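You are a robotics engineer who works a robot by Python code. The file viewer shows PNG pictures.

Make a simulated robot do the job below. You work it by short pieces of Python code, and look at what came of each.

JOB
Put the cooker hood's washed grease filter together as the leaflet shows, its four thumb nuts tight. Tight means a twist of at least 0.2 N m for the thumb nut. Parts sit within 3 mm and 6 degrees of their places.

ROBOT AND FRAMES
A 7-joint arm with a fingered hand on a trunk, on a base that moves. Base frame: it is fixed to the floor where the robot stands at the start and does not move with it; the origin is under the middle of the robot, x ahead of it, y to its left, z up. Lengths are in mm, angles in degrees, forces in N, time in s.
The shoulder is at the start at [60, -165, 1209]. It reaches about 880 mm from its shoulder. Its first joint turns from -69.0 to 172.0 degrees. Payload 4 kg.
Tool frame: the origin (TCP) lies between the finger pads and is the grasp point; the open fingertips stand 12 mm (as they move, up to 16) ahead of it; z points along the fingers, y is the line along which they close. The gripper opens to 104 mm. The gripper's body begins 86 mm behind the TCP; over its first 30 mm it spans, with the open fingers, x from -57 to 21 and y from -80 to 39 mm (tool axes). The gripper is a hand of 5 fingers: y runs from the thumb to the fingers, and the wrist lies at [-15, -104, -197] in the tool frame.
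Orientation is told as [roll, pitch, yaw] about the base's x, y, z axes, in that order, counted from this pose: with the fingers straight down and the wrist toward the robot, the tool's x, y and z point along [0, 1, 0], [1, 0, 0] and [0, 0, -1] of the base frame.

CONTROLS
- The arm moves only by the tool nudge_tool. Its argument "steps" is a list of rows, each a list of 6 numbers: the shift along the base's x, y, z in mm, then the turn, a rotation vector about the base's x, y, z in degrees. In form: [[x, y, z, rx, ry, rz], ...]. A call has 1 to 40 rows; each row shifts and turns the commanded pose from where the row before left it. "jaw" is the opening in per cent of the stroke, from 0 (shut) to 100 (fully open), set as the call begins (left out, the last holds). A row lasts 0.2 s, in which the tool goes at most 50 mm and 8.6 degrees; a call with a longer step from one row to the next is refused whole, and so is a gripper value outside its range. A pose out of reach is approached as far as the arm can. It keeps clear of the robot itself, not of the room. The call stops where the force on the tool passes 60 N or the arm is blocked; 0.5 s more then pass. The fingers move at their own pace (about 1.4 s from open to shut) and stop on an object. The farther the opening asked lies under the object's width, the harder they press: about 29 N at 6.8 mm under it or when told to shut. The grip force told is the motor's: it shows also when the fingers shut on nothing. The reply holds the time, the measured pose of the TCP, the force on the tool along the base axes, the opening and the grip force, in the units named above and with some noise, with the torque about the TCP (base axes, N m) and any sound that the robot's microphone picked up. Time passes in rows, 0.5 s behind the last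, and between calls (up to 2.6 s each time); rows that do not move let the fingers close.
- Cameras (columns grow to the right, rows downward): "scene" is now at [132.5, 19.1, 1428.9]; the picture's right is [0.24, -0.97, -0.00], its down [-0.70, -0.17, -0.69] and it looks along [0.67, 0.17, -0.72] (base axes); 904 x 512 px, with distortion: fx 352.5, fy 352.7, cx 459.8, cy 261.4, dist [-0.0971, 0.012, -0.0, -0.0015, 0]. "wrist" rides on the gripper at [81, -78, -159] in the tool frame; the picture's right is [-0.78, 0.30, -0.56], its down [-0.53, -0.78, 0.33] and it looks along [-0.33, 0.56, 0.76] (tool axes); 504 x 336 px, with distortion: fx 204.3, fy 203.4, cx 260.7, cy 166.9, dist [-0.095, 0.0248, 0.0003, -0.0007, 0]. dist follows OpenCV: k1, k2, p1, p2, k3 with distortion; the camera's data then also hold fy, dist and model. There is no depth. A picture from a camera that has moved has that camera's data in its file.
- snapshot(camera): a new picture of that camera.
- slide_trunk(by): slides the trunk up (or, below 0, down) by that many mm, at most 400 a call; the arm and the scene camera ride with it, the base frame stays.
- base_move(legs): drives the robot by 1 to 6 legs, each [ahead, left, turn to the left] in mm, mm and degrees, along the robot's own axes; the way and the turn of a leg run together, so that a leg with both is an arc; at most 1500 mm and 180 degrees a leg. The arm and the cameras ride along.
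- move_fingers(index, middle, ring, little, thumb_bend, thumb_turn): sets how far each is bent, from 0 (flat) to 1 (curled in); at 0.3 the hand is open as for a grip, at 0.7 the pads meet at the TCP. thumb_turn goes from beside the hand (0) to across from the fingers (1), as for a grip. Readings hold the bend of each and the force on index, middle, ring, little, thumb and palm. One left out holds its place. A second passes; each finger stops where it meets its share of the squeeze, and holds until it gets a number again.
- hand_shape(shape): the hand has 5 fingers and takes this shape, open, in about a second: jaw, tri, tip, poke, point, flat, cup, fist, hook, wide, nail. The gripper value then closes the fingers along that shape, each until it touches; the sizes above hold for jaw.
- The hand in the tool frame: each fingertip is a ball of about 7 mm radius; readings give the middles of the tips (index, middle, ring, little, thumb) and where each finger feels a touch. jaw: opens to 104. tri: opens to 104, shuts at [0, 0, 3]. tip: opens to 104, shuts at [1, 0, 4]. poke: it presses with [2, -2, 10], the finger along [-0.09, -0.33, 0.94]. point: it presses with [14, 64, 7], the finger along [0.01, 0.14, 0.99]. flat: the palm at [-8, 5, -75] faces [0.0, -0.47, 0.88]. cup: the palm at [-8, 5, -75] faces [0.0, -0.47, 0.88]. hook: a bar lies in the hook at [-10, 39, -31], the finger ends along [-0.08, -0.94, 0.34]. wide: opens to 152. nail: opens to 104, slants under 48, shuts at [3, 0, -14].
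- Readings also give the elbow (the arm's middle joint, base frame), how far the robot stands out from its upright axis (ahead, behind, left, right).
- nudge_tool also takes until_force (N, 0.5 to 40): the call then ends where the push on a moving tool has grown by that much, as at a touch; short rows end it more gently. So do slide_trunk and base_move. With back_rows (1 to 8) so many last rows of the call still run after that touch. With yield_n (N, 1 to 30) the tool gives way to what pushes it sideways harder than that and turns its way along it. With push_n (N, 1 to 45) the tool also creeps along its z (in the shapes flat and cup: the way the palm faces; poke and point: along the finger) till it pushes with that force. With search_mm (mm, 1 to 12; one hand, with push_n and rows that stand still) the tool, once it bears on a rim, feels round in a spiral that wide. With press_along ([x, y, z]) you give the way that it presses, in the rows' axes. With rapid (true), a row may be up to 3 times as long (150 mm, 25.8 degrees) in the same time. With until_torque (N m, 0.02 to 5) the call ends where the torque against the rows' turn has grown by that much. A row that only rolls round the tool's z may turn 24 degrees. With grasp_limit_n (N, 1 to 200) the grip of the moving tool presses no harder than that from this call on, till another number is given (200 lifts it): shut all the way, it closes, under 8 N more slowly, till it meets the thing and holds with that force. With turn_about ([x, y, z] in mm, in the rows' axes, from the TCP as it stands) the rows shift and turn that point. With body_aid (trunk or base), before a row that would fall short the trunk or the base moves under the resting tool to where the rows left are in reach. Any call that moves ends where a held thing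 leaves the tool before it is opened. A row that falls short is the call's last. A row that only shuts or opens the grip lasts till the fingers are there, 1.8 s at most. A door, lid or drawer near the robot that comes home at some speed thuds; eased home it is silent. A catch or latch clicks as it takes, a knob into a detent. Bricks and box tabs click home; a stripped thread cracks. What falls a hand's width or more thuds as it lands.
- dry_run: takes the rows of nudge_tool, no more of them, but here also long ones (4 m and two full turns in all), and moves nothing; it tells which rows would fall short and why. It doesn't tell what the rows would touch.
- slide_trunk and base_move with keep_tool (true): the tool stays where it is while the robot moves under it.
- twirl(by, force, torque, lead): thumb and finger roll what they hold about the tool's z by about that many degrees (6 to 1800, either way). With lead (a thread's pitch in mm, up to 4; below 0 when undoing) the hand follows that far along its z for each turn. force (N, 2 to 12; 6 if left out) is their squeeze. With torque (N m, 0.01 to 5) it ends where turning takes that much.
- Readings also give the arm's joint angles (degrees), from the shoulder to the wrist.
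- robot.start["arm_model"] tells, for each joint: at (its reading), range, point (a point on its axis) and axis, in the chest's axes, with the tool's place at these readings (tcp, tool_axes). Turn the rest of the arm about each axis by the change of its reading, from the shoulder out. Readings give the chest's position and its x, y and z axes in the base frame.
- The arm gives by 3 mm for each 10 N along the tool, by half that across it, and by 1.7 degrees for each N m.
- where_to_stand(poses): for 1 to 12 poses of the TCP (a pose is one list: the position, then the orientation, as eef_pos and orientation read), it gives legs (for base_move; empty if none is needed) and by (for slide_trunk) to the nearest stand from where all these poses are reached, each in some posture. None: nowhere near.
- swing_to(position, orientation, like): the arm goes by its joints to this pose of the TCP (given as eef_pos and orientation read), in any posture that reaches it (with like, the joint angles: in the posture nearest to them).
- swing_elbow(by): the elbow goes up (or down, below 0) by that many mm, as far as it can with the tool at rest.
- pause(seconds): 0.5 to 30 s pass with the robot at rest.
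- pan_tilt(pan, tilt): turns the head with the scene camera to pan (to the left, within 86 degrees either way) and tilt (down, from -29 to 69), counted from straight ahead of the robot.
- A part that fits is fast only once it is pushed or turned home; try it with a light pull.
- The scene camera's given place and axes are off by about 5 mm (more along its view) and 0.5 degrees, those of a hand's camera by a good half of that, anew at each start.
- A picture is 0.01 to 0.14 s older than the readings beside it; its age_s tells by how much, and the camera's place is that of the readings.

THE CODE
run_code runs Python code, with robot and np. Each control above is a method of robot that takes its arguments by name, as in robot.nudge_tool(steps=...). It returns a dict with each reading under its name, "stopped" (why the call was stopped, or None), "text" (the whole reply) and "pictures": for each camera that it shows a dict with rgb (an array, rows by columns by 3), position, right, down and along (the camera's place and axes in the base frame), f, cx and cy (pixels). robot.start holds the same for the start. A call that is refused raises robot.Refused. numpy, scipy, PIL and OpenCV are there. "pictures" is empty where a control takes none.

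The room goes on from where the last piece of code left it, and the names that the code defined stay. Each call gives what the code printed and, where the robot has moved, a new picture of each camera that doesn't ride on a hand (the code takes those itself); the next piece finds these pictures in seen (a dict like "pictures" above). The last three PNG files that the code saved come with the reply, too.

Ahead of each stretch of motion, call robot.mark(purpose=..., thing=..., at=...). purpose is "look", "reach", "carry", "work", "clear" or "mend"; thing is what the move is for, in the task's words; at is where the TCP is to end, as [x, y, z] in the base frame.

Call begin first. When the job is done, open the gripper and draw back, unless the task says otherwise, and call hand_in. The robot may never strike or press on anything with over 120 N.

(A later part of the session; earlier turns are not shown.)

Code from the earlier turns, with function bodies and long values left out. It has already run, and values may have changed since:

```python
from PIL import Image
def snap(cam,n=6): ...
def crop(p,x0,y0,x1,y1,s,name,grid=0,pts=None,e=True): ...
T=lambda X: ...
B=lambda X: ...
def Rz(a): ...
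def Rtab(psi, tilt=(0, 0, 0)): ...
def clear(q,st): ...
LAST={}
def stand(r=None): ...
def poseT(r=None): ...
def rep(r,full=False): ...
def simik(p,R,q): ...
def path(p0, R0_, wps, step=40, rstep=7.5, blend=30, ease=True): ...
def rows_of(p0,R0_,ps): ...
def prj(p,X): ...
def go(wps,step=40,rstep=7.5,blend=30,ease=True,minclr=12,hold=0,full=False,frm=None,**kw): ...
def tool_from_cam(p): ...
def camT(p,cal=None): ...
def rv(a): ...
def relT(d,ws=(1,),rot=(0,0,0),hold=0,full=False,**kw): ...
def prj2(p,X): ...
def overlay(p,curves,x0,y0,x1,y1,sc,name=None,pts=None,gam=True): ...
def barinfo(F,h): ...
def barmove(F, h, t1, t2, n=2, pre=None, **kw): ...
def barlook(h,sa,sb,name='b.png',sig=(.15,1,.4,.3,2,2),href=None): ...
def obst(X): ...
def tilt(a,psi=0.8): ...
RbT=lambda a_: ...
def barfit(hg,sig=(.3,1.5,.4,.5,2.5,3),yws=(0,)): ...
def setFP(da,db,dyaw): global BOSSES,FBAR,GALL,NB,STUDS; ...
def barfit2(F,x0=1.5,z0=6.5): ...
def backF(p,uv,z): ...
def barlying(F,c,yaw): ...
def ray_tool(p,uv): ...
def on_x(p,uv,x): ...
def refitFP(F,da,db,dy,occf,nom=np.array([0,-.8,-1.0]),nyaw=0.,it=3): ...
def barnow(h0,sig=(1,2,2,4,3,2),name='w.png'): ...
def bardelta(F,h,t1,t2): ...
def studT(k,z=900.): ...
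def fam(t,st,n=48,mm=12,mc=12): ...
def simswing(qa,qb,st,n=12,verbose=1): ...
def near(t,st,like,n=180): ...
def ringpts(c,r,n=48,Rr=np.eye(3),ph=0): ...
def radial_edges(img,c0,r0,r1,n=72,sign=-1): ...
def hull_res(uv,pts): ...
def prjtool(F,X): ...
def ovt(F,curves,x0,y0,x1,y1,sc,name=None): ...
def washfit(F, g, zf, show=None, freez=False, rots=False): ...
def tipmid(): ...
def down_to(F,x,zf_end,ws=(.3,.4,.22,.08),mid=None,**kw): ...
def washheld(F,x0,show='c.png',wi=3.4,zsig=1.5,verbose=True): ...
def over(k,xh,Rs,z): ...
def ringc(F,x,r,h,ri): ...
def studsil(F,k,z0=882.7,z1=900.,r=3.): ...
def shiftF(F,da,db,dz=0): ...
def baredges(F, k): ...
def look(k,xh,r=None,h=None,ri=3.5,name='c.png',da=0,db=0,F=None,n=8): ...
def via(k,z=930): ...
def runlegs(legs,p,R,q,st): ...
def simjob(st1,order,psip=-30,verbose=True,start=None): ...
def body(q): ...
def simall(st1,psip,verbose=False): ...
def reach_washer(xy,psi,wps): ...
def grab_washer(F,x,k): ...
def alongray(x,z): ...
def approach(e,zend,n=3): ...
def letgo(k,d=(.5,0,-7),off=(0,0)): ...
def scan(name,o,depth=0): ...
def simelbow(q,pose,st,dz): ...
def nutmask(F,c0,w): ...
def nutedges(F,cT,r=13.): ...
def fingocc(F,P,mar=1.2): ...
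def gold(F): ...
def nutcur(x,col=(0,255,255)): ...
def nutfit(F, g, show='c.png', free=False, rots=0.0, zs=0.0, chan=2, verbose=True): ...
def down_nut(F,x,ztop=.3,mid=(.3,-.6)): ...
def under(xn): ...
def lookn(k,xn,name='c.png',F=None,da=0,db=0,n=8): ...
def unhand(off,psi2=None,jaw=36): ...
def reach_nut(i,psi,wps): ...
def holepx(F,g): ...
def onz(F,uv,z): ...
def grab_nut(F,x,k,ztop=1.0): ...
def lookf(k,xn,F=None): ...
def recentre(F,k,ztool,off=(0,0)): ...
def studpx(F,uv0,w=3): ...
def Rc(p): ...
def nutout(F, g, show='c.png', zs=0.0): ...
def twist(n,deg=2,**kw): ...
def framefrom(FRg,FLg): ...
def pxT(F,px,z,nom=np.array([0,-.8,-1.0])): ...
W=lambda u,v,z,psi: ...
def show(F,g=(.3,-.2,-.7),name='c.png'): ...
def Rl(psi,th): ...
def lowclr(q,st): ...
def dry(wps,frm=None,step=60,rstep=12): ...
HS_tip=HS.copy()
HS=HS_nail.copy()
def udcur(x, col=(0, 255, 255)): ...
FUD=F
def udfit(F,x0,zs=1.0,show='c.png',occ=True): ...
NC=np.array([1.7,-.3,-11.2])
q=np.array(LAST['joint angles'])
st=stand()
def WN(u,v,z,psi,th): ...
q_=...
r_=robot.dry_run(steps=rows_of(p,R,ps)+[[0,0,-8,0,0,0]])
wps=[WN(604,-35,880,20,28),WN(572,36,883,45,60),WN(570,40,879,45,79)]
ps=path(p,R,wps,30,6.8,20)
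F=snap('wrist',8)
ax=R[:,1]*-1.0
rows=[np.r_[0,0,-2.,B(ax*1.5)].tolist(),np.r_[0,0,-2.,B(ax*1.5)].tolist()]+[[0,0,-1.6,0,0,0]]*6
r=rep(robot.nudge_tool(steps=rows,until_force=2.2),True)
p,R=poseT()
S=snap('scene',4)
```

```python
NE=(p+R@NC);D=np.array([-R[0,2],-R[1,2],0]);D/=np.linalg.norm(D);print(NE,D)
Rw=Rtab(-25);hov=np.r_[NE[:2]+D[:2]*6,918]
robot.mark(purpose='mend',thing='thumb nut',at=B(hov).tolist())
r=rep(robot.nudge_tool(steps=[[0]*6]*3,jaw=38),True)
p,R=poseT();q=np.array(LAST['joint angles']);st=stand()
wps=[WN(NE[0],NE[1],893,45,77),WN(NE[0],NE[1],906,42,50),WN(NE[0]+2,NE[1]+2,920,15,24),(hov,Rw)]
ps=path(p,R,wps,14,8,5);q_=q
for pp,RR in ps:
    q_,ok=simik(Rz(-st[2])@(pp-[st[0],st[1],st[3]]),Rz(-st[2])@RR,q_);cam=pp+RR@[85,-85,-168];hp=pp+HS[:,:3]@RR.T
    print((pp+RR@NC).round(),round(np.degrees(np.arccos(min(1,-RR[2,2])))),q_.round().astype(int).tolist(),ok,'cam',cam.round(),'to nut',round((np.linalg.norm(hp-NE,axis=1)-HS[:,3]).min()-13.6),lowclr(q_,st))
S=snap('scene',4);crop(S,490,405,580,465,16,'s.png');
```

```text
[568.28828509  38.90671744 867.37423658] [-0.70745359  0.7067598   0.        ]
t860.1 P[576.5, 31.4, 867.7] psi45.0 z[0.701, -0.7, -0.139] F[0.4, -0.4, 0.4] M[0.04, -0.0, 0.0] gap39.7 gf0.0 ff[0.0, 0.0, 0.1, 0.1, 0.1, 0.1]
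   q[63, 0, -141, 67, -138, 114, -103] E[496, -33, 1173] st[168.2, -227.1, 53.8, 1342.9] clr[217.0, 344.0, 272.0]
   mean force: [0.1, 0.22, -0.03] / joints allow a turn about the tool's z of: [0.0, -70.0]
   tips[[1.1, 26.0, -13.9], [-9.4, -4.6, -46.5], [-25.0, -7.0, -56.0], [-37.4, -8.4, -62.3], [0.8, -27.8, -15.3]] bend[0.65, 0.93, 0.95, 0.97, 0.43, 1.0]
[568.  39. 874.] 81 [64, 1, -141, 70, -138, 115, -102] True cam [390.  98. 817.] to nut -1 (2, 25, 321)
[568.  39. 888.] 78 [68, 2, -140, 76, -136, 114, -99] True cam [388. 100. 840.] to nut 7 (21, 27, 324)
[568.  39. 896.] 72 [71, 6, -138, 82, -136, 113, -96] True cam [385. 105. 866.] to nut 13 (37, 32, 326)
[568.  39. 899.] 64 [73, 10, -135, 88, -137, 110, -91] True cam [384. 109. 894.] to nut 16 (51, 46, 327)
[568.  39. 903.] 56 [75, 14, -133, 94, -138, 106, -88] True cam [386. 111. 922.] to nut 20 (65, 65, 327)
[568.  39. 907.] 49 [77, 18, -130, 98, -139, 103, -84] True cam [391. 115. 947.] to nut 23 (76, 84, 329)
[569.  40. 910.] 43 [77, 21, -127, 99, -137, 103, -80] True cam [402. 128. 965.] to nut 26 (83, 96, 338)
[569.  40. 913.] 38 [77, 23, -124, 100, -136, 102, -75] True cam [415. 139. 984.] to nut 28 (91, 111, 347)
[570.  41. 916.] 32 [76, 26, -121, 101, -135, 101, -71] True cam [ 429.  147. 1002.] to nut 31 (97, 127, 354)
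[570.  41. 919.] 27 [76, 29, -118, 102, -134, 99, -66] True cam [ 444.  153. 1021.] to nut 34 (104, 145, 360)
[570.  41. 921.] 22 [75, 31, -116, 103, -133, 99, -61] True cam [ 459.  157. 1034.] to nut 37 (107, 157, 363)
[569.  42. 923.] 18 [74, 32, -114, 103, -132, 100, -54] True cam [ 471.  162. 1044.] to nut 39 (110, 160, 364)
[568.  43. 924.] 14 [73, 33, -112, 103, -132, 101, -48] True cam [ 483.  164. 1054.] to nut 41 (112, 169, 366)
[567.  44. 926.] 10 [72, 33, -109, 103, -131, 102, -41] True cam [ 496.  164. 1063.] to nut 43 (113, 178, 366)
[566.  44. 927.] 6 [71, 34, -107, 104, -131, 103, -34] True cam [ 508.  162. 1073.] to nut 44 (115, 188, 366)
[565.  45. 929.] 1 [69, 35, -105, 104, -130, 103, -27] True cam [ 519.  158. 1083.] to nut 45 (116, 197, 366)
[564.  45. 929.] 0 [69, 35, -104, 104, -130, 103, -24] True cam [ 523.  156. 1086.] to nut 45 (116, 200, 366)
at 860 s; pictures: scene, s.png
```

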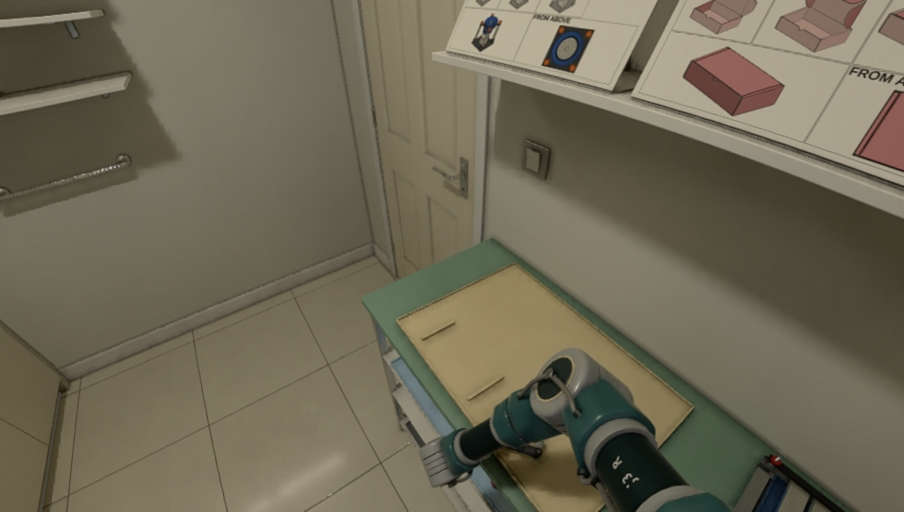

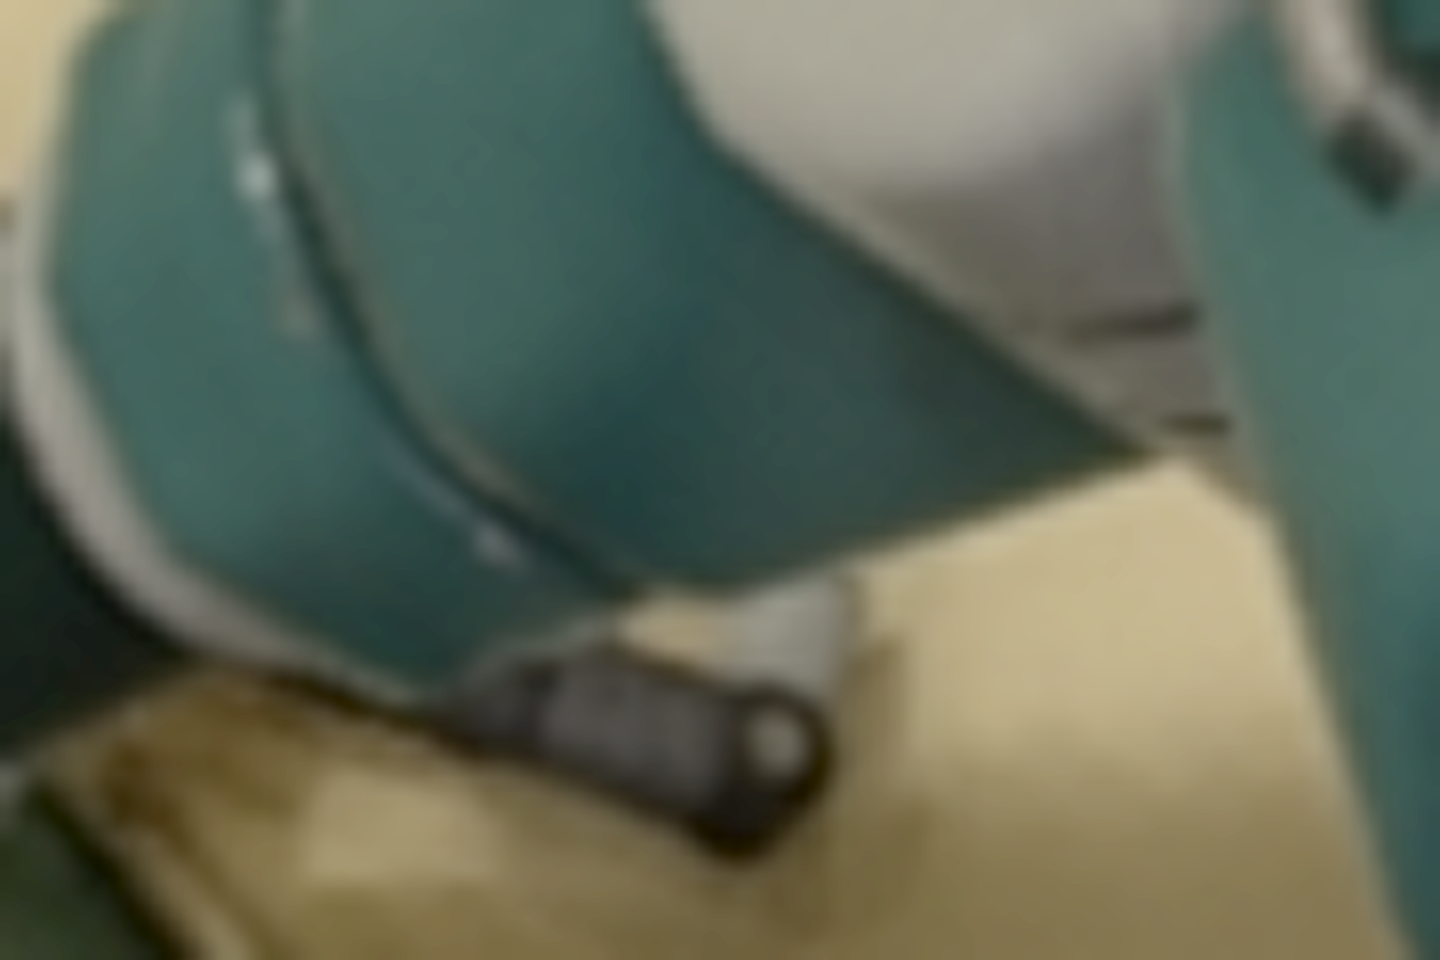

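```python
r=rep(robot.nudge_tool(steps=rows_of(p,R,ps)),True)
F=snap('wrist',8);S=snap('scene',4)
Image.fromarray(F['rgb']).resize((1512,1008),Image.BICUBIC).save('w.png')
c_=prj(F,NE[None])[0].astype(int);print(c_);crop(F,c_[0]-30,c_[1]-30,c_[0]+30,c_[1]+30,14,'c.png',grid=10);
```

```text
t863.9 P[564.2, 43.8, 917.6] psi-25.1 z[0.001, 0.003, -1.0] F[0.6, 0.1, -0.5] M[-0.01, 0.01, 0.0] gap39.7 gf0.0 ff[0.1, 0.0, 0.1, 0.0, 0.1, 0.0]
   q[70, 35, -106, 104, -129, 103, -23] E[637, -164, 1239] st[169.0, -228.2, 53.8, 1343.7] clr[119.0, 241.0, 140.0]
   joints allow a turn about the tool's z of: [230.0, -130.0]
   tips[[1.1, 26.0, -13.9], [-8.9, -3.2, -47.6], [-24.9, -7.7, -54.8], [-37.4, -8.4, -62.3], [0.8, -27.8, -15.3]] bend[0.65, 0.93, 0.95, 0.97, 0.43, 1.0]
[235 210]
at 864 s; pictures: scene, w.png, c.png
```

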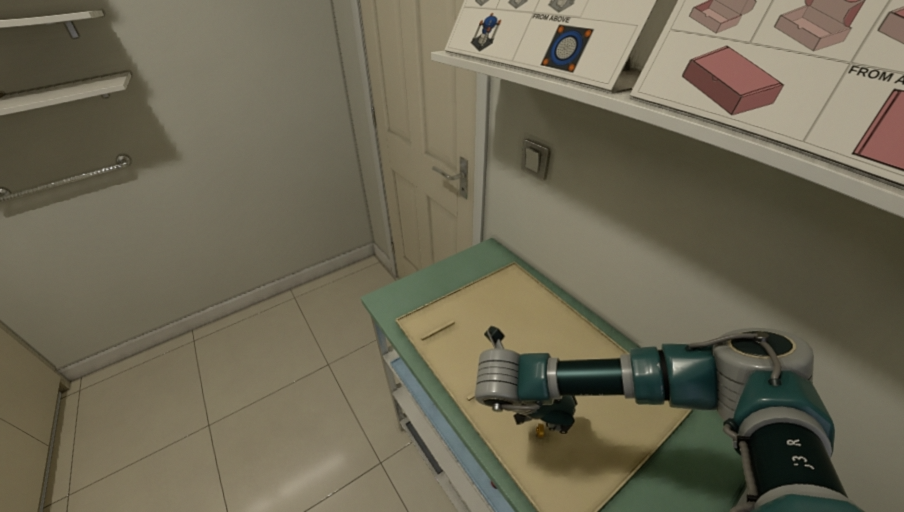

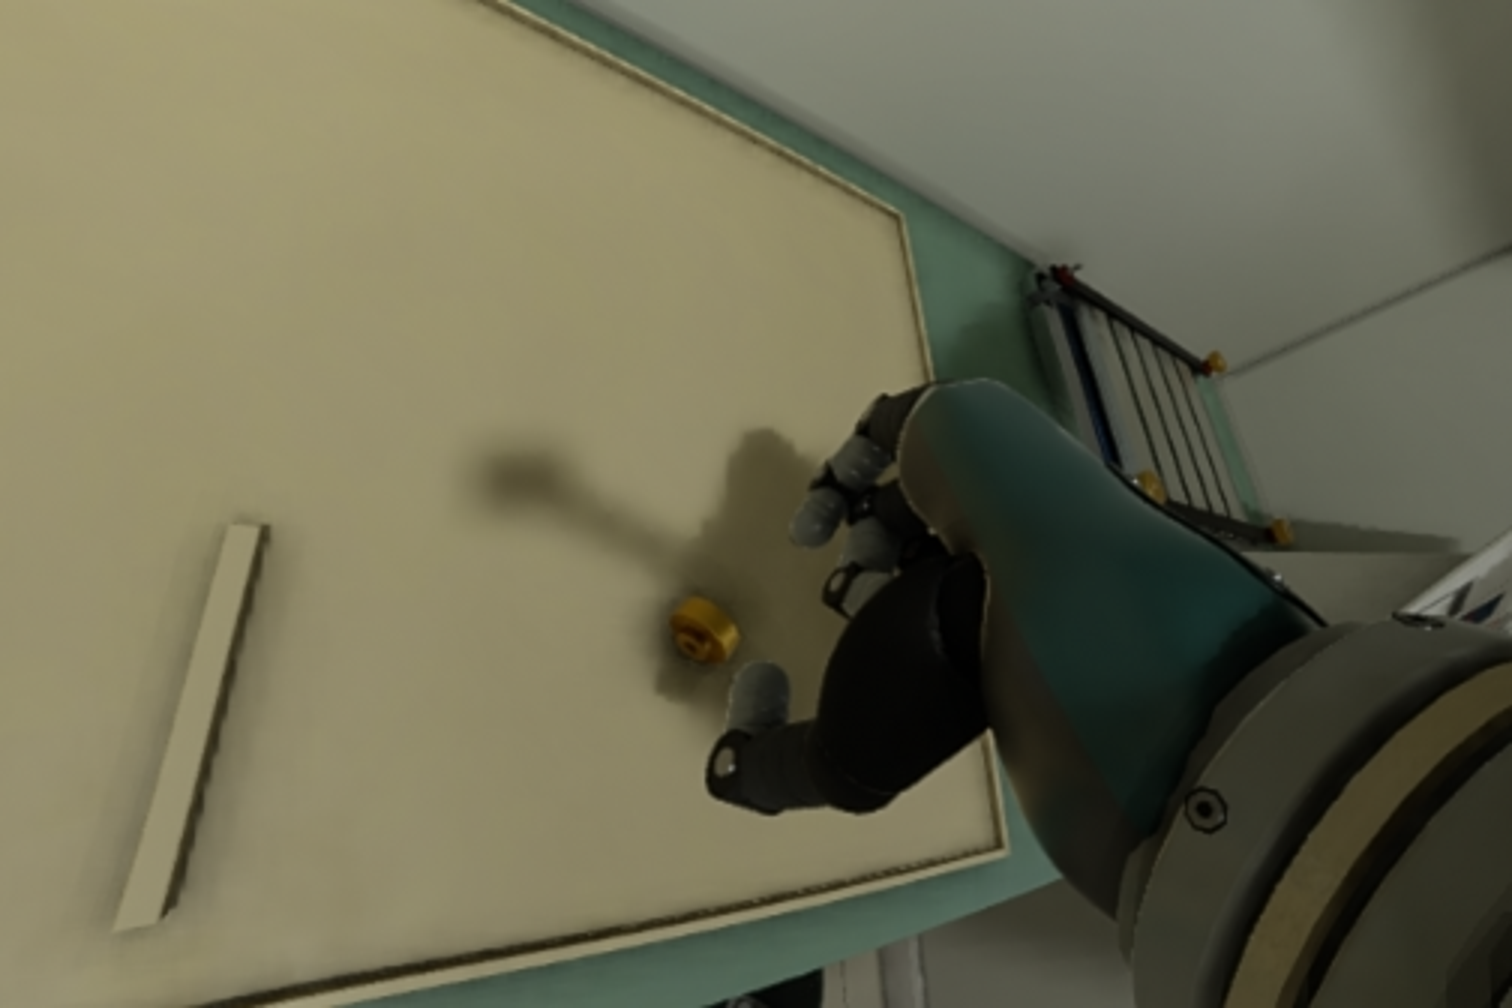

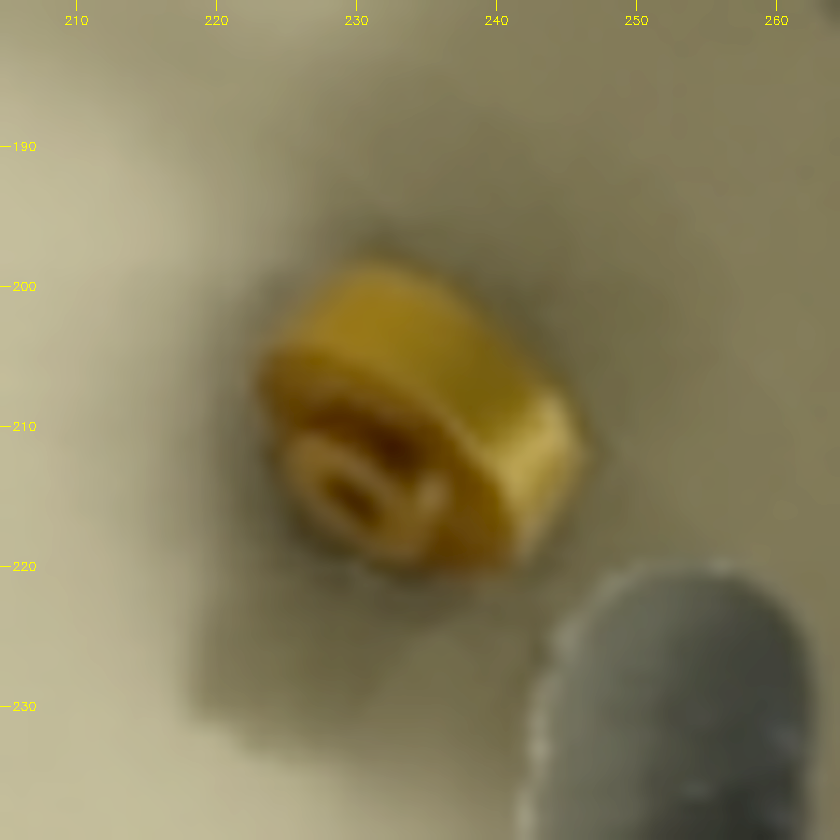

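```python
def edgecur(c,D):
    Rr=np.array([[0,0,1.],np.cross(-D,[0,0,1.]),-D]).T;cl=lambda P:np.vstack([P,P[:1]])
    return [(cl(ringpts(c+D*s_,13,12,Rr,np.radians(15))),(0,255,255)) for s_ in (-4.25,4.25)]+[(ringpts(c+D*8.25,r_,48,Rr),(255,0,255)) for r_ in (7,3)]
F['off']=np.zeros(3);F['cam']=camT(F)
ch=pxT(F,(229.6,215.1),868.3,np.zeros(3));NE2=ch-D*8.25;print(NE,NE2)
overlay(F,edgecur(NE2,D),210,188,260,232,18,'c.png')
HS=HS_tip.copy();Rw=Rtab(-25);IDX=np.array([.5,27.3,4.0])
st0=np.r_[NE2[:2]-D[:2]*16,877.]-Rw@IDX
robot.mark(purpose='mend',thing='thumb nut',at=B(st0+D*16).tolist())
rep(robot.hand_shape(shape='tip'))
go([(st0+[0,0,22],Rw),(st0,Rw)],step=12,blend=8,jaw=40,full=True)
F=snap('wrist',6);F['cam']=camT(F);overlay(F,edgecur(NE2,D),225,165,285,225,14,'d.png');
```

```text
[568.28828509  38.90671744 867.37423658] [568.1583805   40.69512428 868.3       ]
t864.8 P[564.7, 43.0, 917.1] psi-25.0 z[-0.001, -0.002, -1.0] F[0.4, -0.3, 0.2] M[-0.02, 0.01, 0.01] gap97.3 gf0.1 ff[0.0, 0.0, 0.0, 0.1, 0.0, 0.1]
   q[70, 35, -106, 104, -129, 103, -23] E[637, -164, 1239] st[169.0, -228.4, 53.8, 1343.7] clr[119.0, 241.0, 140.0]
t866.4 P[554.0, 40.9, 881.2] psi-25.0 z[-0.001, -0.002, -1.0] F[0.4, -0.5, 0.5] M[0.03, -0.01, -0.01] gap42.0 gf0.0 ff[0.0, 0.1, 0.1, 0.0, 0.1, 0.1]
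   q[67, 32, -108, 101, -132, 100, -22] E[628, -158, 1218] st[169.0, -228.4, 53.8, 1343.7] clr[108.0, 251.0, 163.0]
   joints allow a turn about the tool's z of: [230.0, -60.0]
   tips[[1.5, 26.1, 3.8], [-8.9, -4.3, -47.6], [-25.5, -7.1, -56.3], [-37.4, -8.4, -62.3], [-0.5, -28.3, 2.2]] bend[0.55, 0.94, 0.95, 0.96, 0.54, 1.0]
at 866 s; pictures: scene, c.png, d.png
```

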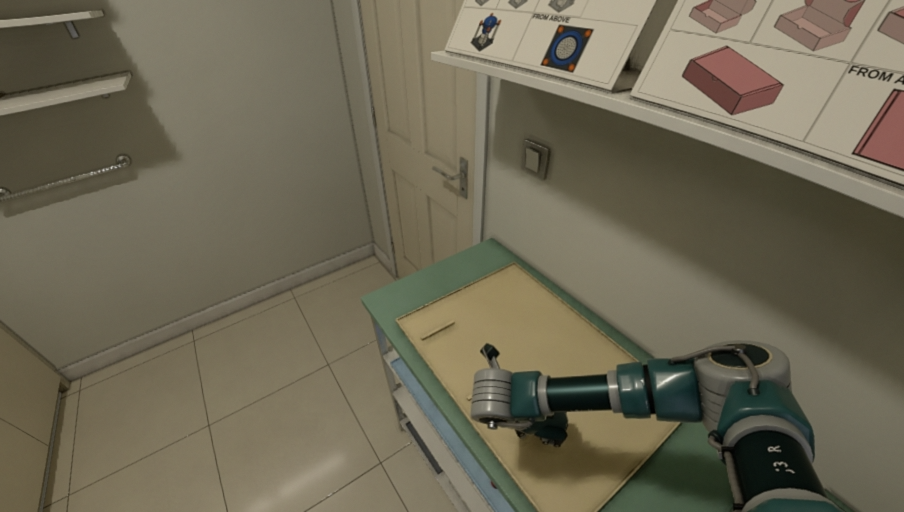

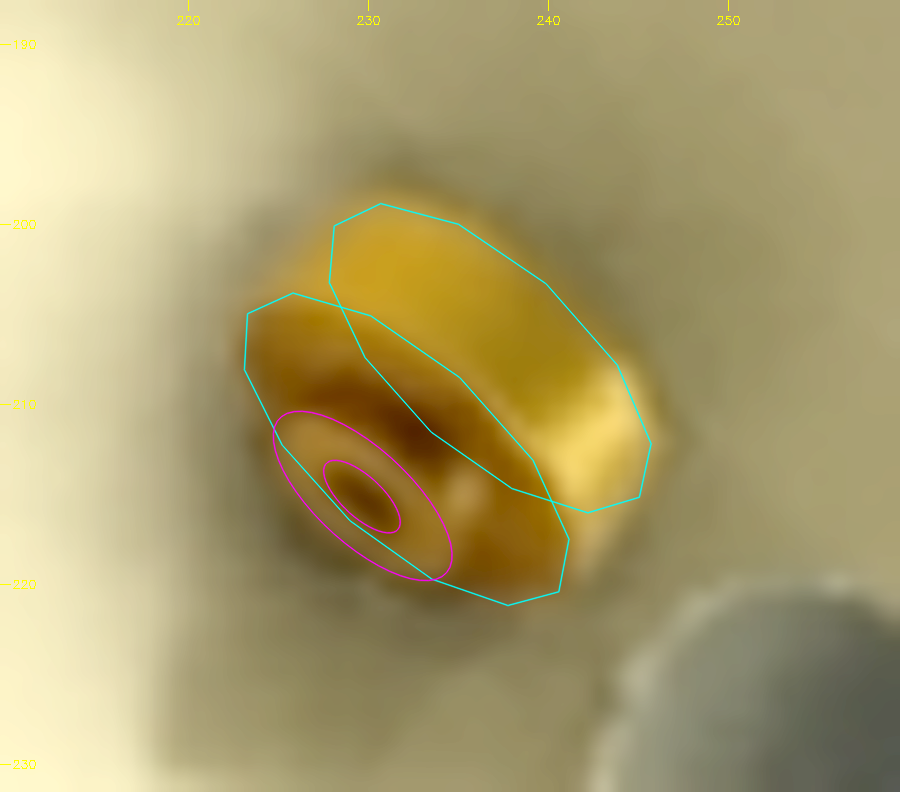

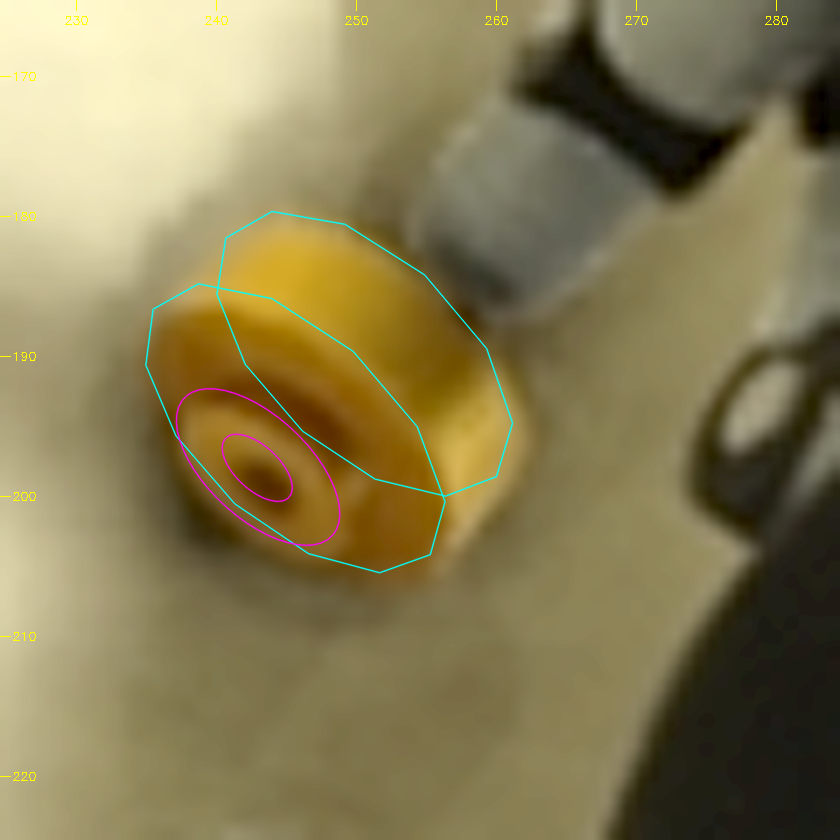

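```python
r=relT(D*16.5,ws=(.2,.2,.2,.2,.2),hold=1,full=True)
F=snap('wrist',8);crop(F,225,170,285,230,14,'c.png',grid=10);
```

```text
t868.0 P[542.6, 52.2, 882.1] psi-25.0 z[-0.001, -0.002, -1.0] F[-0.8, 0.6, 0.3] M[0.01, -0.01, 0.02] gap42.0 gf0.0 ff[0.1, 0.0, 0.1, 0.0, 0.0, 0.1]
   q[67, 30, -107, 99, -131, 101, -21] E[622, -143, 1216] st[169.0, -228.3, 53.8, 1343.7] clr[116.0, 258.0, 169.0]
   joints allow a turn about the tool's z of: [230.0, -70.0]
   tips[[0.2, 27.6, 3.8], [-8.5, -4.2, -47.2], [-25.3, -6.9, -55.2], [-35.9, -7.7, -62.7], [-0.2, -29.1, 3.0]] bend[0.53, 0.93, 0.95, 0.96, 0.54, 1.0]
at 868 s; pictures: scene, c.png
```

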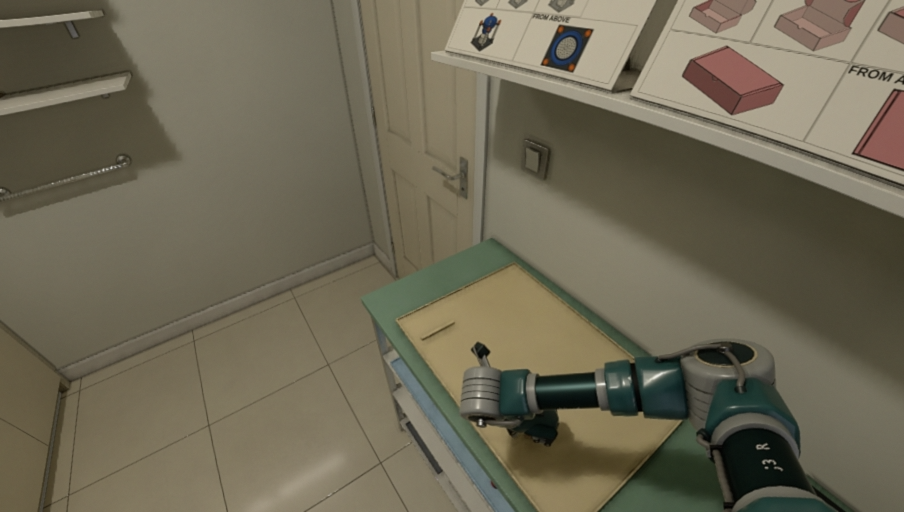

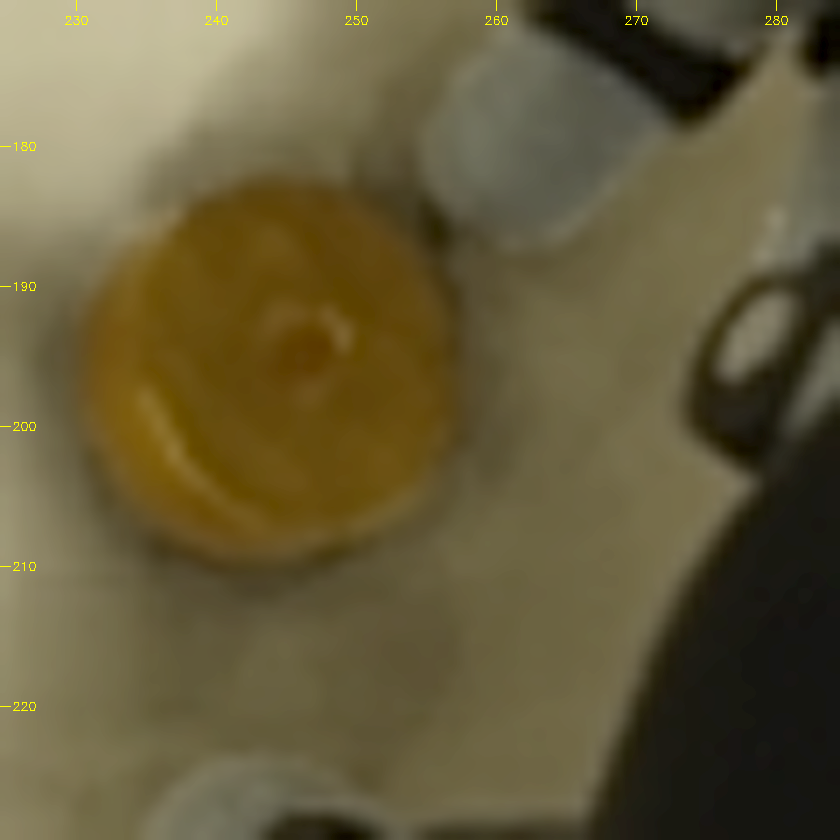

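```python
t,R=tool_from_cam(F);zt=(R.T@(np.r_[t[:2],868.1]-t))[2];g=onz(F,(246.2,194.8),zt);print(t,g)
x=nutfit(F,g)
ims=[ovt(F,nutcur(np.r_[g,0,0,ph])[:2],226,177,264,215,13) for ph in (0,10,20)]
Image.fromarray(np.hstack(ims)).save('d.png')
```

```text
[543.59945859  51.78831263 880.78349284] [ 6.82916902  9.36468195 12.68347017]
nut top in tool [ 5.86 11.38 12.68 -0.   -0.   24.59 12.2   8.5   3.04] res 0.71 113
at 868 s; pictures: c.png, d.png
```

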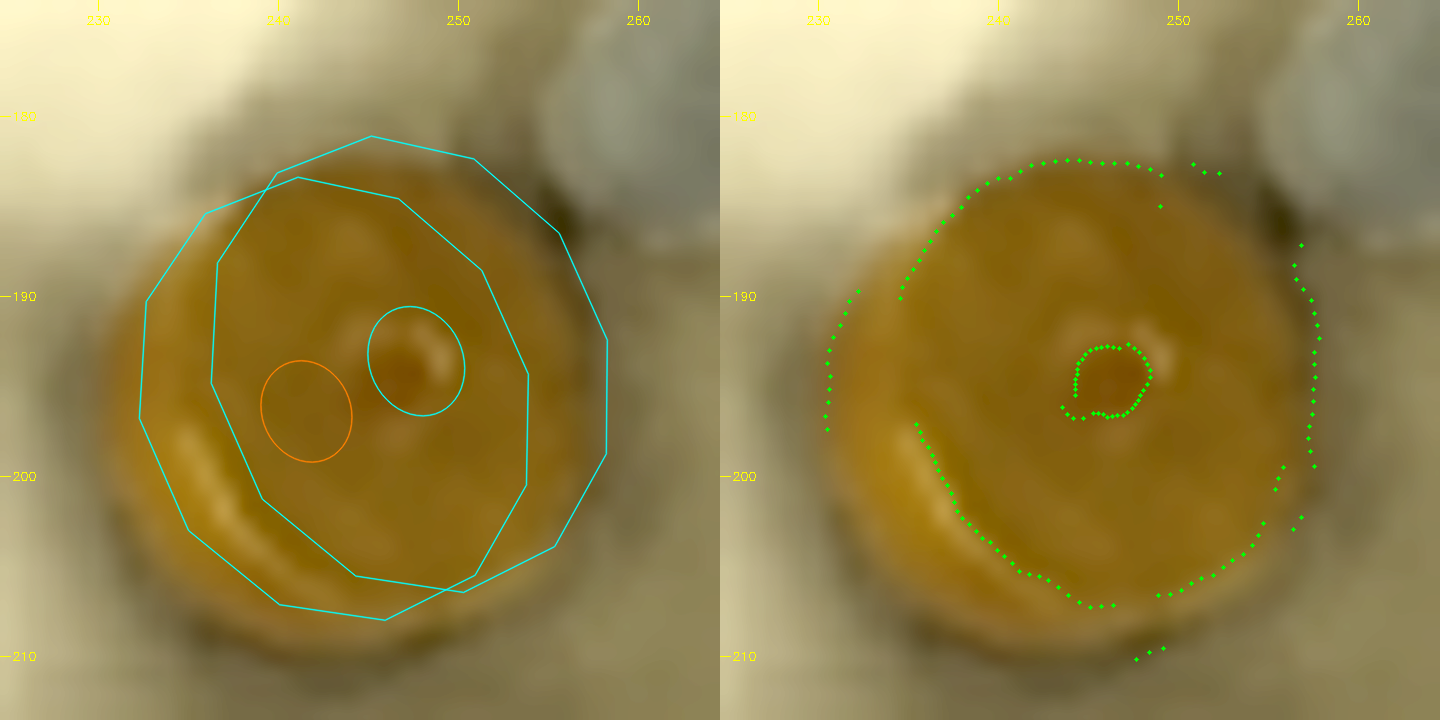

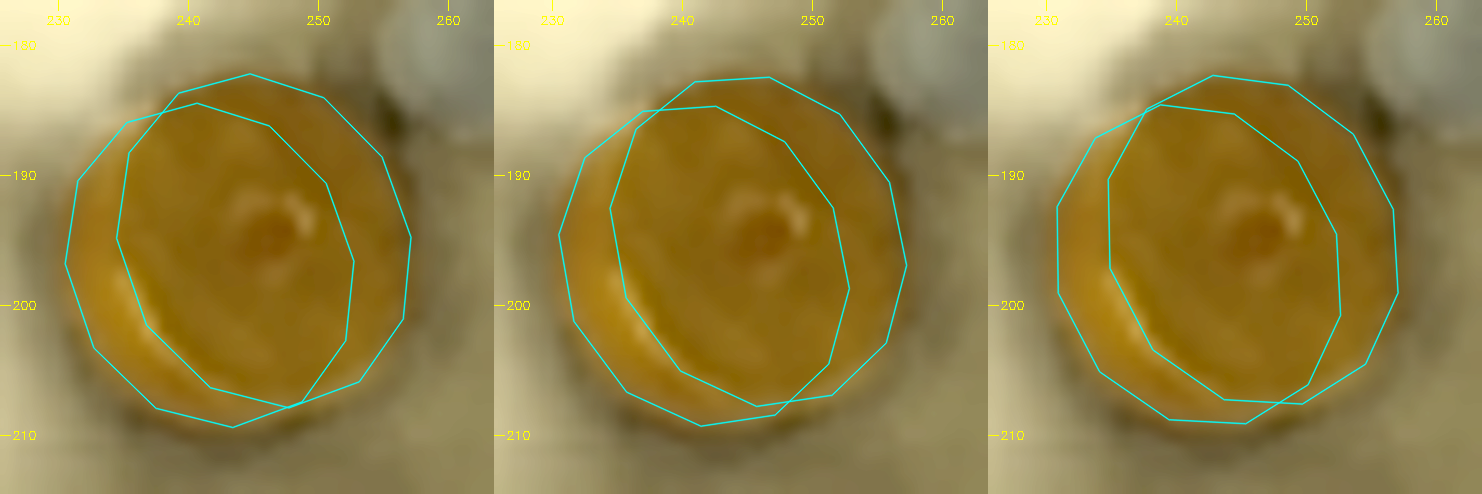

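```python
d=R@np.array([g[0]-.3,g[1]+.4,g[2]+.4]);rot=np.array([0,0,10.])
p,R_=poseT();robot.mark(purpose='mend',thing='thumb nut',at=B(p+d).tolist())
ws=(.12,.28,.33,.19,.08);lw=(.55,.35,.1,0,0)
r=rep(robot.nudge_tool(steps=[B([d[0]*l,d[1]*l,d[2]*w]).tolist()+B(rot*l).tolist() for w,l in zip(ws,lw)],jaw=37,until_force=2),True)
F=snap('wrist',8);ha=holepx(F,[.3,-.4,-.3]);print(ha,onz(F,ha,-.3),tool_from_cam(F)[0]);show(F,(.3,-.4,-.3))
```

```text
t869.6 P[554.8, 52.6, 869.1] psi-15.2 z[0.001, 0.003, -1.0] F[-0.3, 0.7, -0.2] M[0.02, 0.01, 0.01] gap38.3 gf0.1 ff[0.1, 0.0, 0.0, 0.1, 0.1, 0.1]
   q[67, 31, -111, 100, -136, 95, -28] E[627, -153, 1220] st[169.0, -228.3, 53.8, 1343.7] clr[113.0, 253.0, 163.0]
   joints allow a turn about the tool's z of: [270.0, -50.0]
   tips[[0.8, 26.3, 3.9], [-8.5, -4.2, -47.2], [-25.3, -6.9, -55.2], [-35.9, -7.7, -62.7], [0.1, -26.9, 2.9]] bend[0.54, 0.93, 0.95, 0.96, 0.55, 1.0]
[255.75 204.15] [-0.06785847 -0.40419128 -0.3       ] [555.40818093  54.29208934 867.28801011]
at 870 s; pictures: scene, c.png
```

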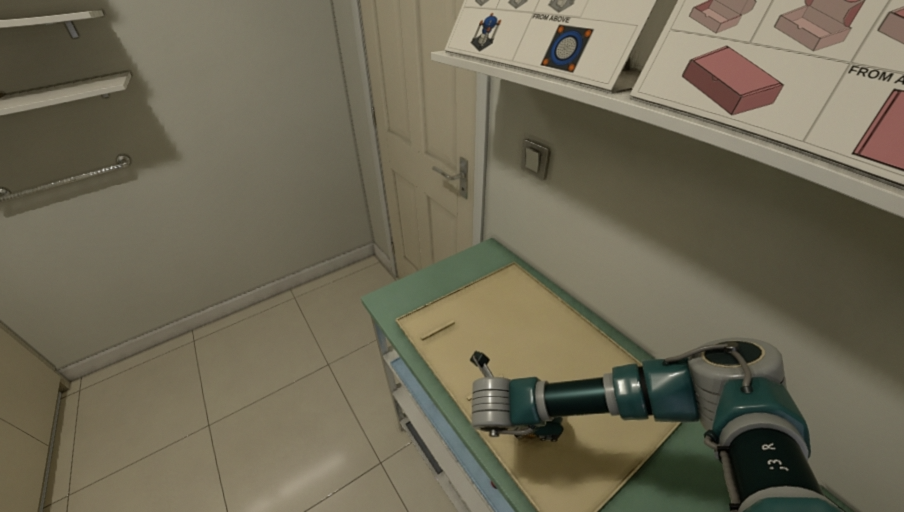

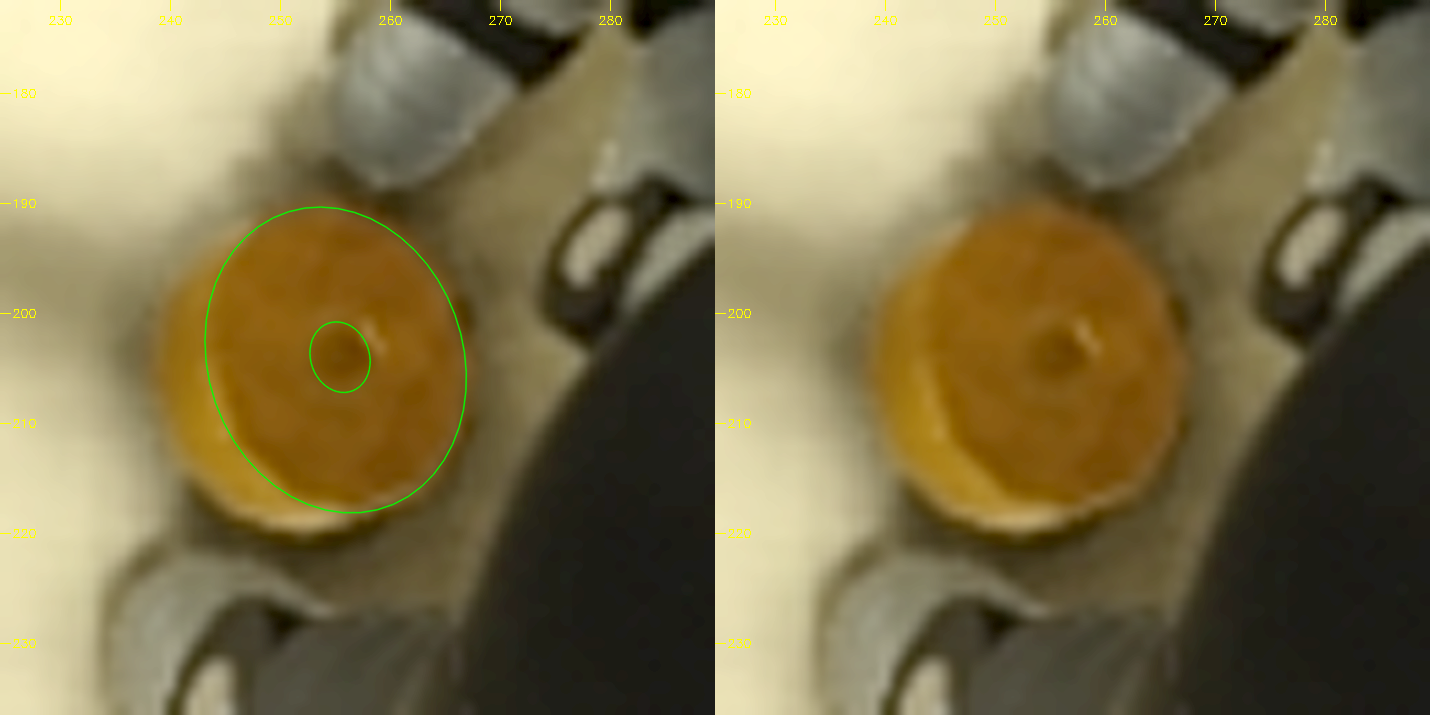

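```python
r=rep(robot.nudge_tool(steps=[[0]*6]*2,jaw=0,grasp_limit_n=8),True)
robot.mark(purpose='carry',thing='thumb nut',at=B(studT('FL',906)).tolist())
r=rep(robot.nudge_tool(steps=[[0,0,z,0,0,0] for z in (2,5,8,8)]),True)
F=snap('wrist',8);hb=holepx(F,[.3,-.4,-.3]);xn=np.r_[onz(F,hb,0),0,0,15];print(hb,xn)
Image.fromarray(np.hstack([ovt(F,nutcur(xn),230,182,278,230,15),ovt(F,[],230,182,278,230,15)])).save('c.png')
q=np.array(LAST['joint angles']);p,R=poseT();st=stand()
print(*runlegs([[(p+[12,-12,40],R),W(790,-150,948,-5),W(*studT('FL',937),8)],[W(*studT('FL',900),8)],[W(*studT('FL',900),-55)]],p,R,q,st)[3],sep='\n')
```

```text
t871.3 P[554.8, 52.4, 868.8] psi-15.2 z[0.001, 0.003, -1.0] F[-0.1, 0.2, 0.1] M[-0.03, 0.02, 0.0] gap24.0 gf8.1 ff[6.3, 0.0, 0.0, 0.1, 6.7, 0.1]
   q[67, 31, -111, 100, -136, 95, -28] E[627, -153, 1220] st[169.0, -228.3, 53.8, 1343.7] clr[112.0, 253.0, 163.0]
   mean force: [0.34, -0.05, -0.1] / touch: [[-1.3, 13.4, 3.8], -, -, -, [-0.3, -14.1, 2.9]] / joints allow a turn about the tool's z of: [270.0, -50.0]
   tips[[1.3, 17.2, 3.0], [-8.6, -4.2, -53.8], [-24.7, -7.2, -62.2], [-35.8, -7.3, -67.6], [-0.2, -20.2, 2.8]] bend[0.62, 0.98, 1.0, 1.0, 0.61, 1.0]
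t872.6 P[553.1, 52.3, 892.9] psi-14.8 z[0.004, 0.002, -1.0] F[0.9, -1.0, 0.0] M[-0.01, 0.0, -0.02] gap24.0 gf8.4 ff[6.3, 0.1, 0.1, 0.0, 6.7, 0.0]
   q[70, 32, -110, 104, -135, 98, -28] E[627, -156, 1231] st[169.1, -228.3, 53.8, 1343.7] clr[119.0, 247.0, 149.0]
   touch: [[-1.6, 13.3, 4.5], -, -, -, [0.7, -13.8, 3.0]] / joints allow a turn about the tool's z of: [240.0, -60.0]
   tips[[1.3, 17.2, 3.0], [-9.3, -3.7, -59.1], [-25.4, -5.8, -65.5], [-37.5, -4.7, -70.3], [-0.2, -20.2, 2.8]] bend[0.62, 1.0, 1.0, 1.0, 0.61, 1.0]
[255.85 204.55] [-0.45148842 -0.55705916  0.          0.          0.         15.        ]
([80, 97, -120, 90, -139, 29, -101], [51.0, 12.0, 63.0, 16.0], True, 8, 29)
([79, 92, -126, 86, -147, 25, -88], [68.0, 12.0, 81.0, 17.0], True, 13, 25)
([79, 77, -123, 79, -122, 65, -49], [67.0, 7.0, 68.0, 16.0], True, 6, 27)
at 873 s; pictures: scene, c.png
```

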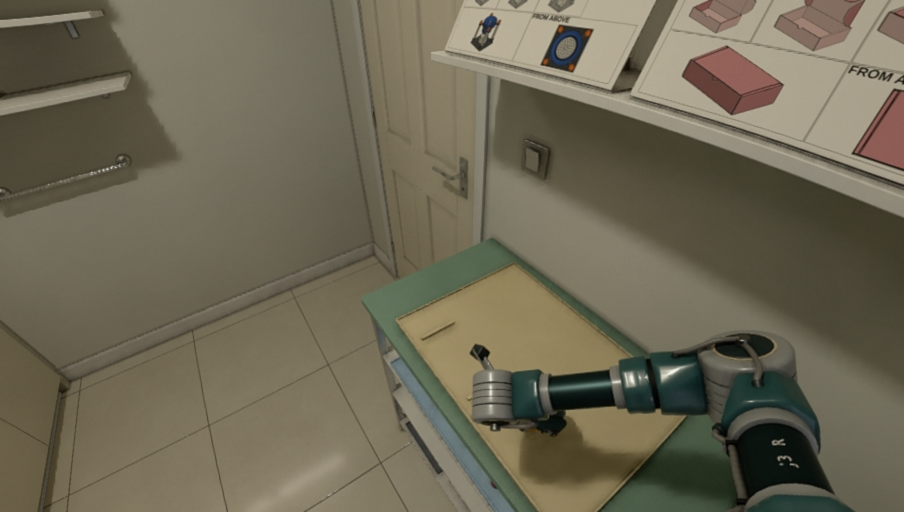

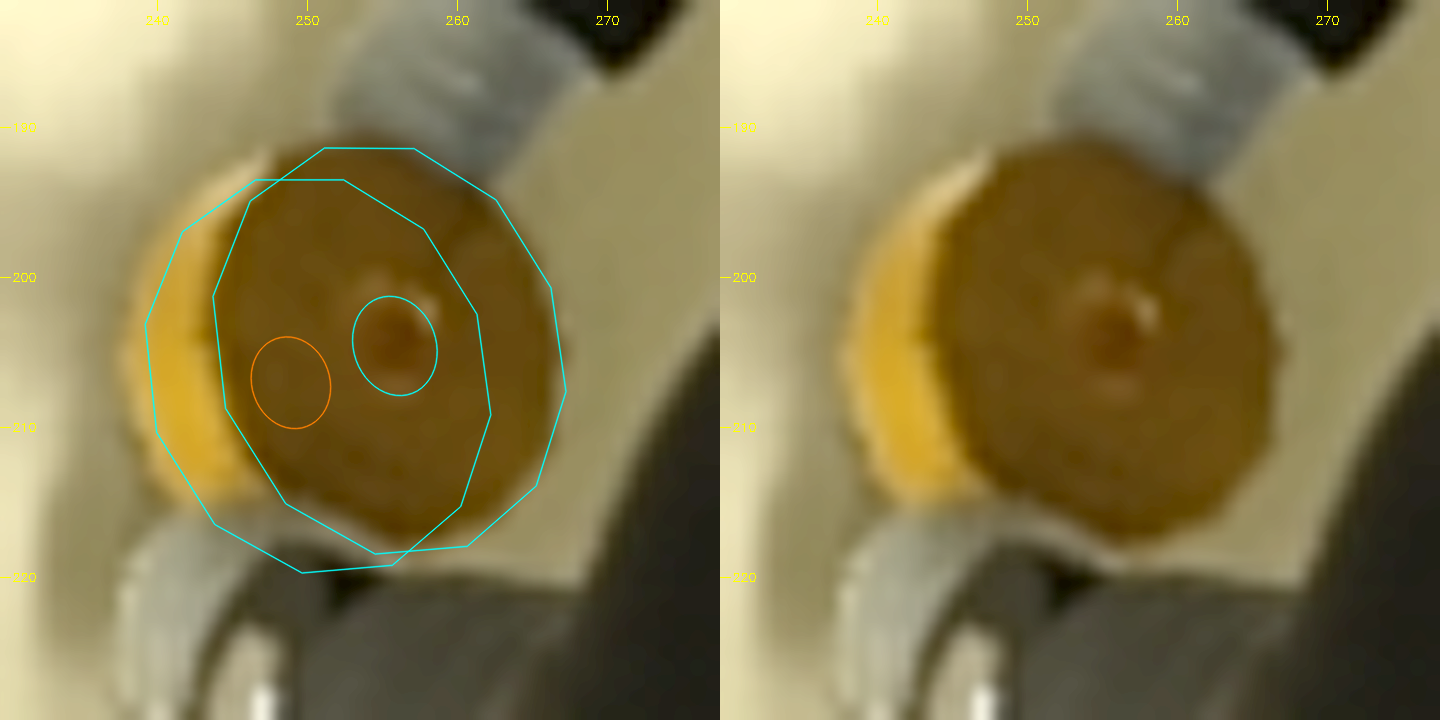

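```python
xn=np.r_[onz(F,(255.3,203.9),-.3),0,0,7];print(xn)
Rs=Rtab(8);p,R=poseT()
go([(p+[20,-16,36],R),W(790,-150,945,-5),(over('FL',under(xn),Rs,924)+[-1.2,.8,1.5],Rs)],blend=30,minclr=8,full=True)
F=snap('wrist',8);print(holepx(F,xn[:3]))
F,e=lookn('FL',xn,F=F)
Image.fromarray(F['rgb']).resize((1512,1008),Image.BICUBIC).save('w.png')
```

```text
[ 0.45525805 -0.42003288 -0.3         0.          0.          7.        ]
t876.5 P[881.4, -297.9, 934.8] psi8.0 z[-0.003, -0.002, -1.0] F[0.4, 0.8, -0.6] M[-0.02, 0.04, 0.01] gap24.1 gf8.9 ff[6.0, 0.1, 0.1, 0.0, 6.3, 0.0]
   q[73, 96, -113, 91, -139, 30, -100] E[596, -495, 1339] st[170.7, -232.4, 53.8, 1341.0] clr[82.0, 11.0, 85.0]
   touch: [[-0.9, 12.7, 2.2], -, -, -, [2.0, -14.2, 2.5]] / joints allow a turn about the tool's z of: [150.0, -10.0]
   tips[[1.3, 17.2, 3.0], [-9.3, -3.7, -59.1], [-24.8, -4.3, -64.7], [-37.5, -4.7, -70.3], [0.6, -20.4, 3.0]] bend[0.62, 1.0, 1.0, 1.0, 0.61, 1.0]
[254.75 203.75]
reg2 [ 0.64  0.04 -1.6  -0.01 -0.    0.05] 143 0.28 tool in frame [103.45 153.95 933.42]
bar edges [[-0.4, 0.47, 3.0], [0.8, 0.39, 3.0]]  underside - stud [ 0.42  4.33 21.23]
at 877 s; pictures: scene, c.png, w.png
```

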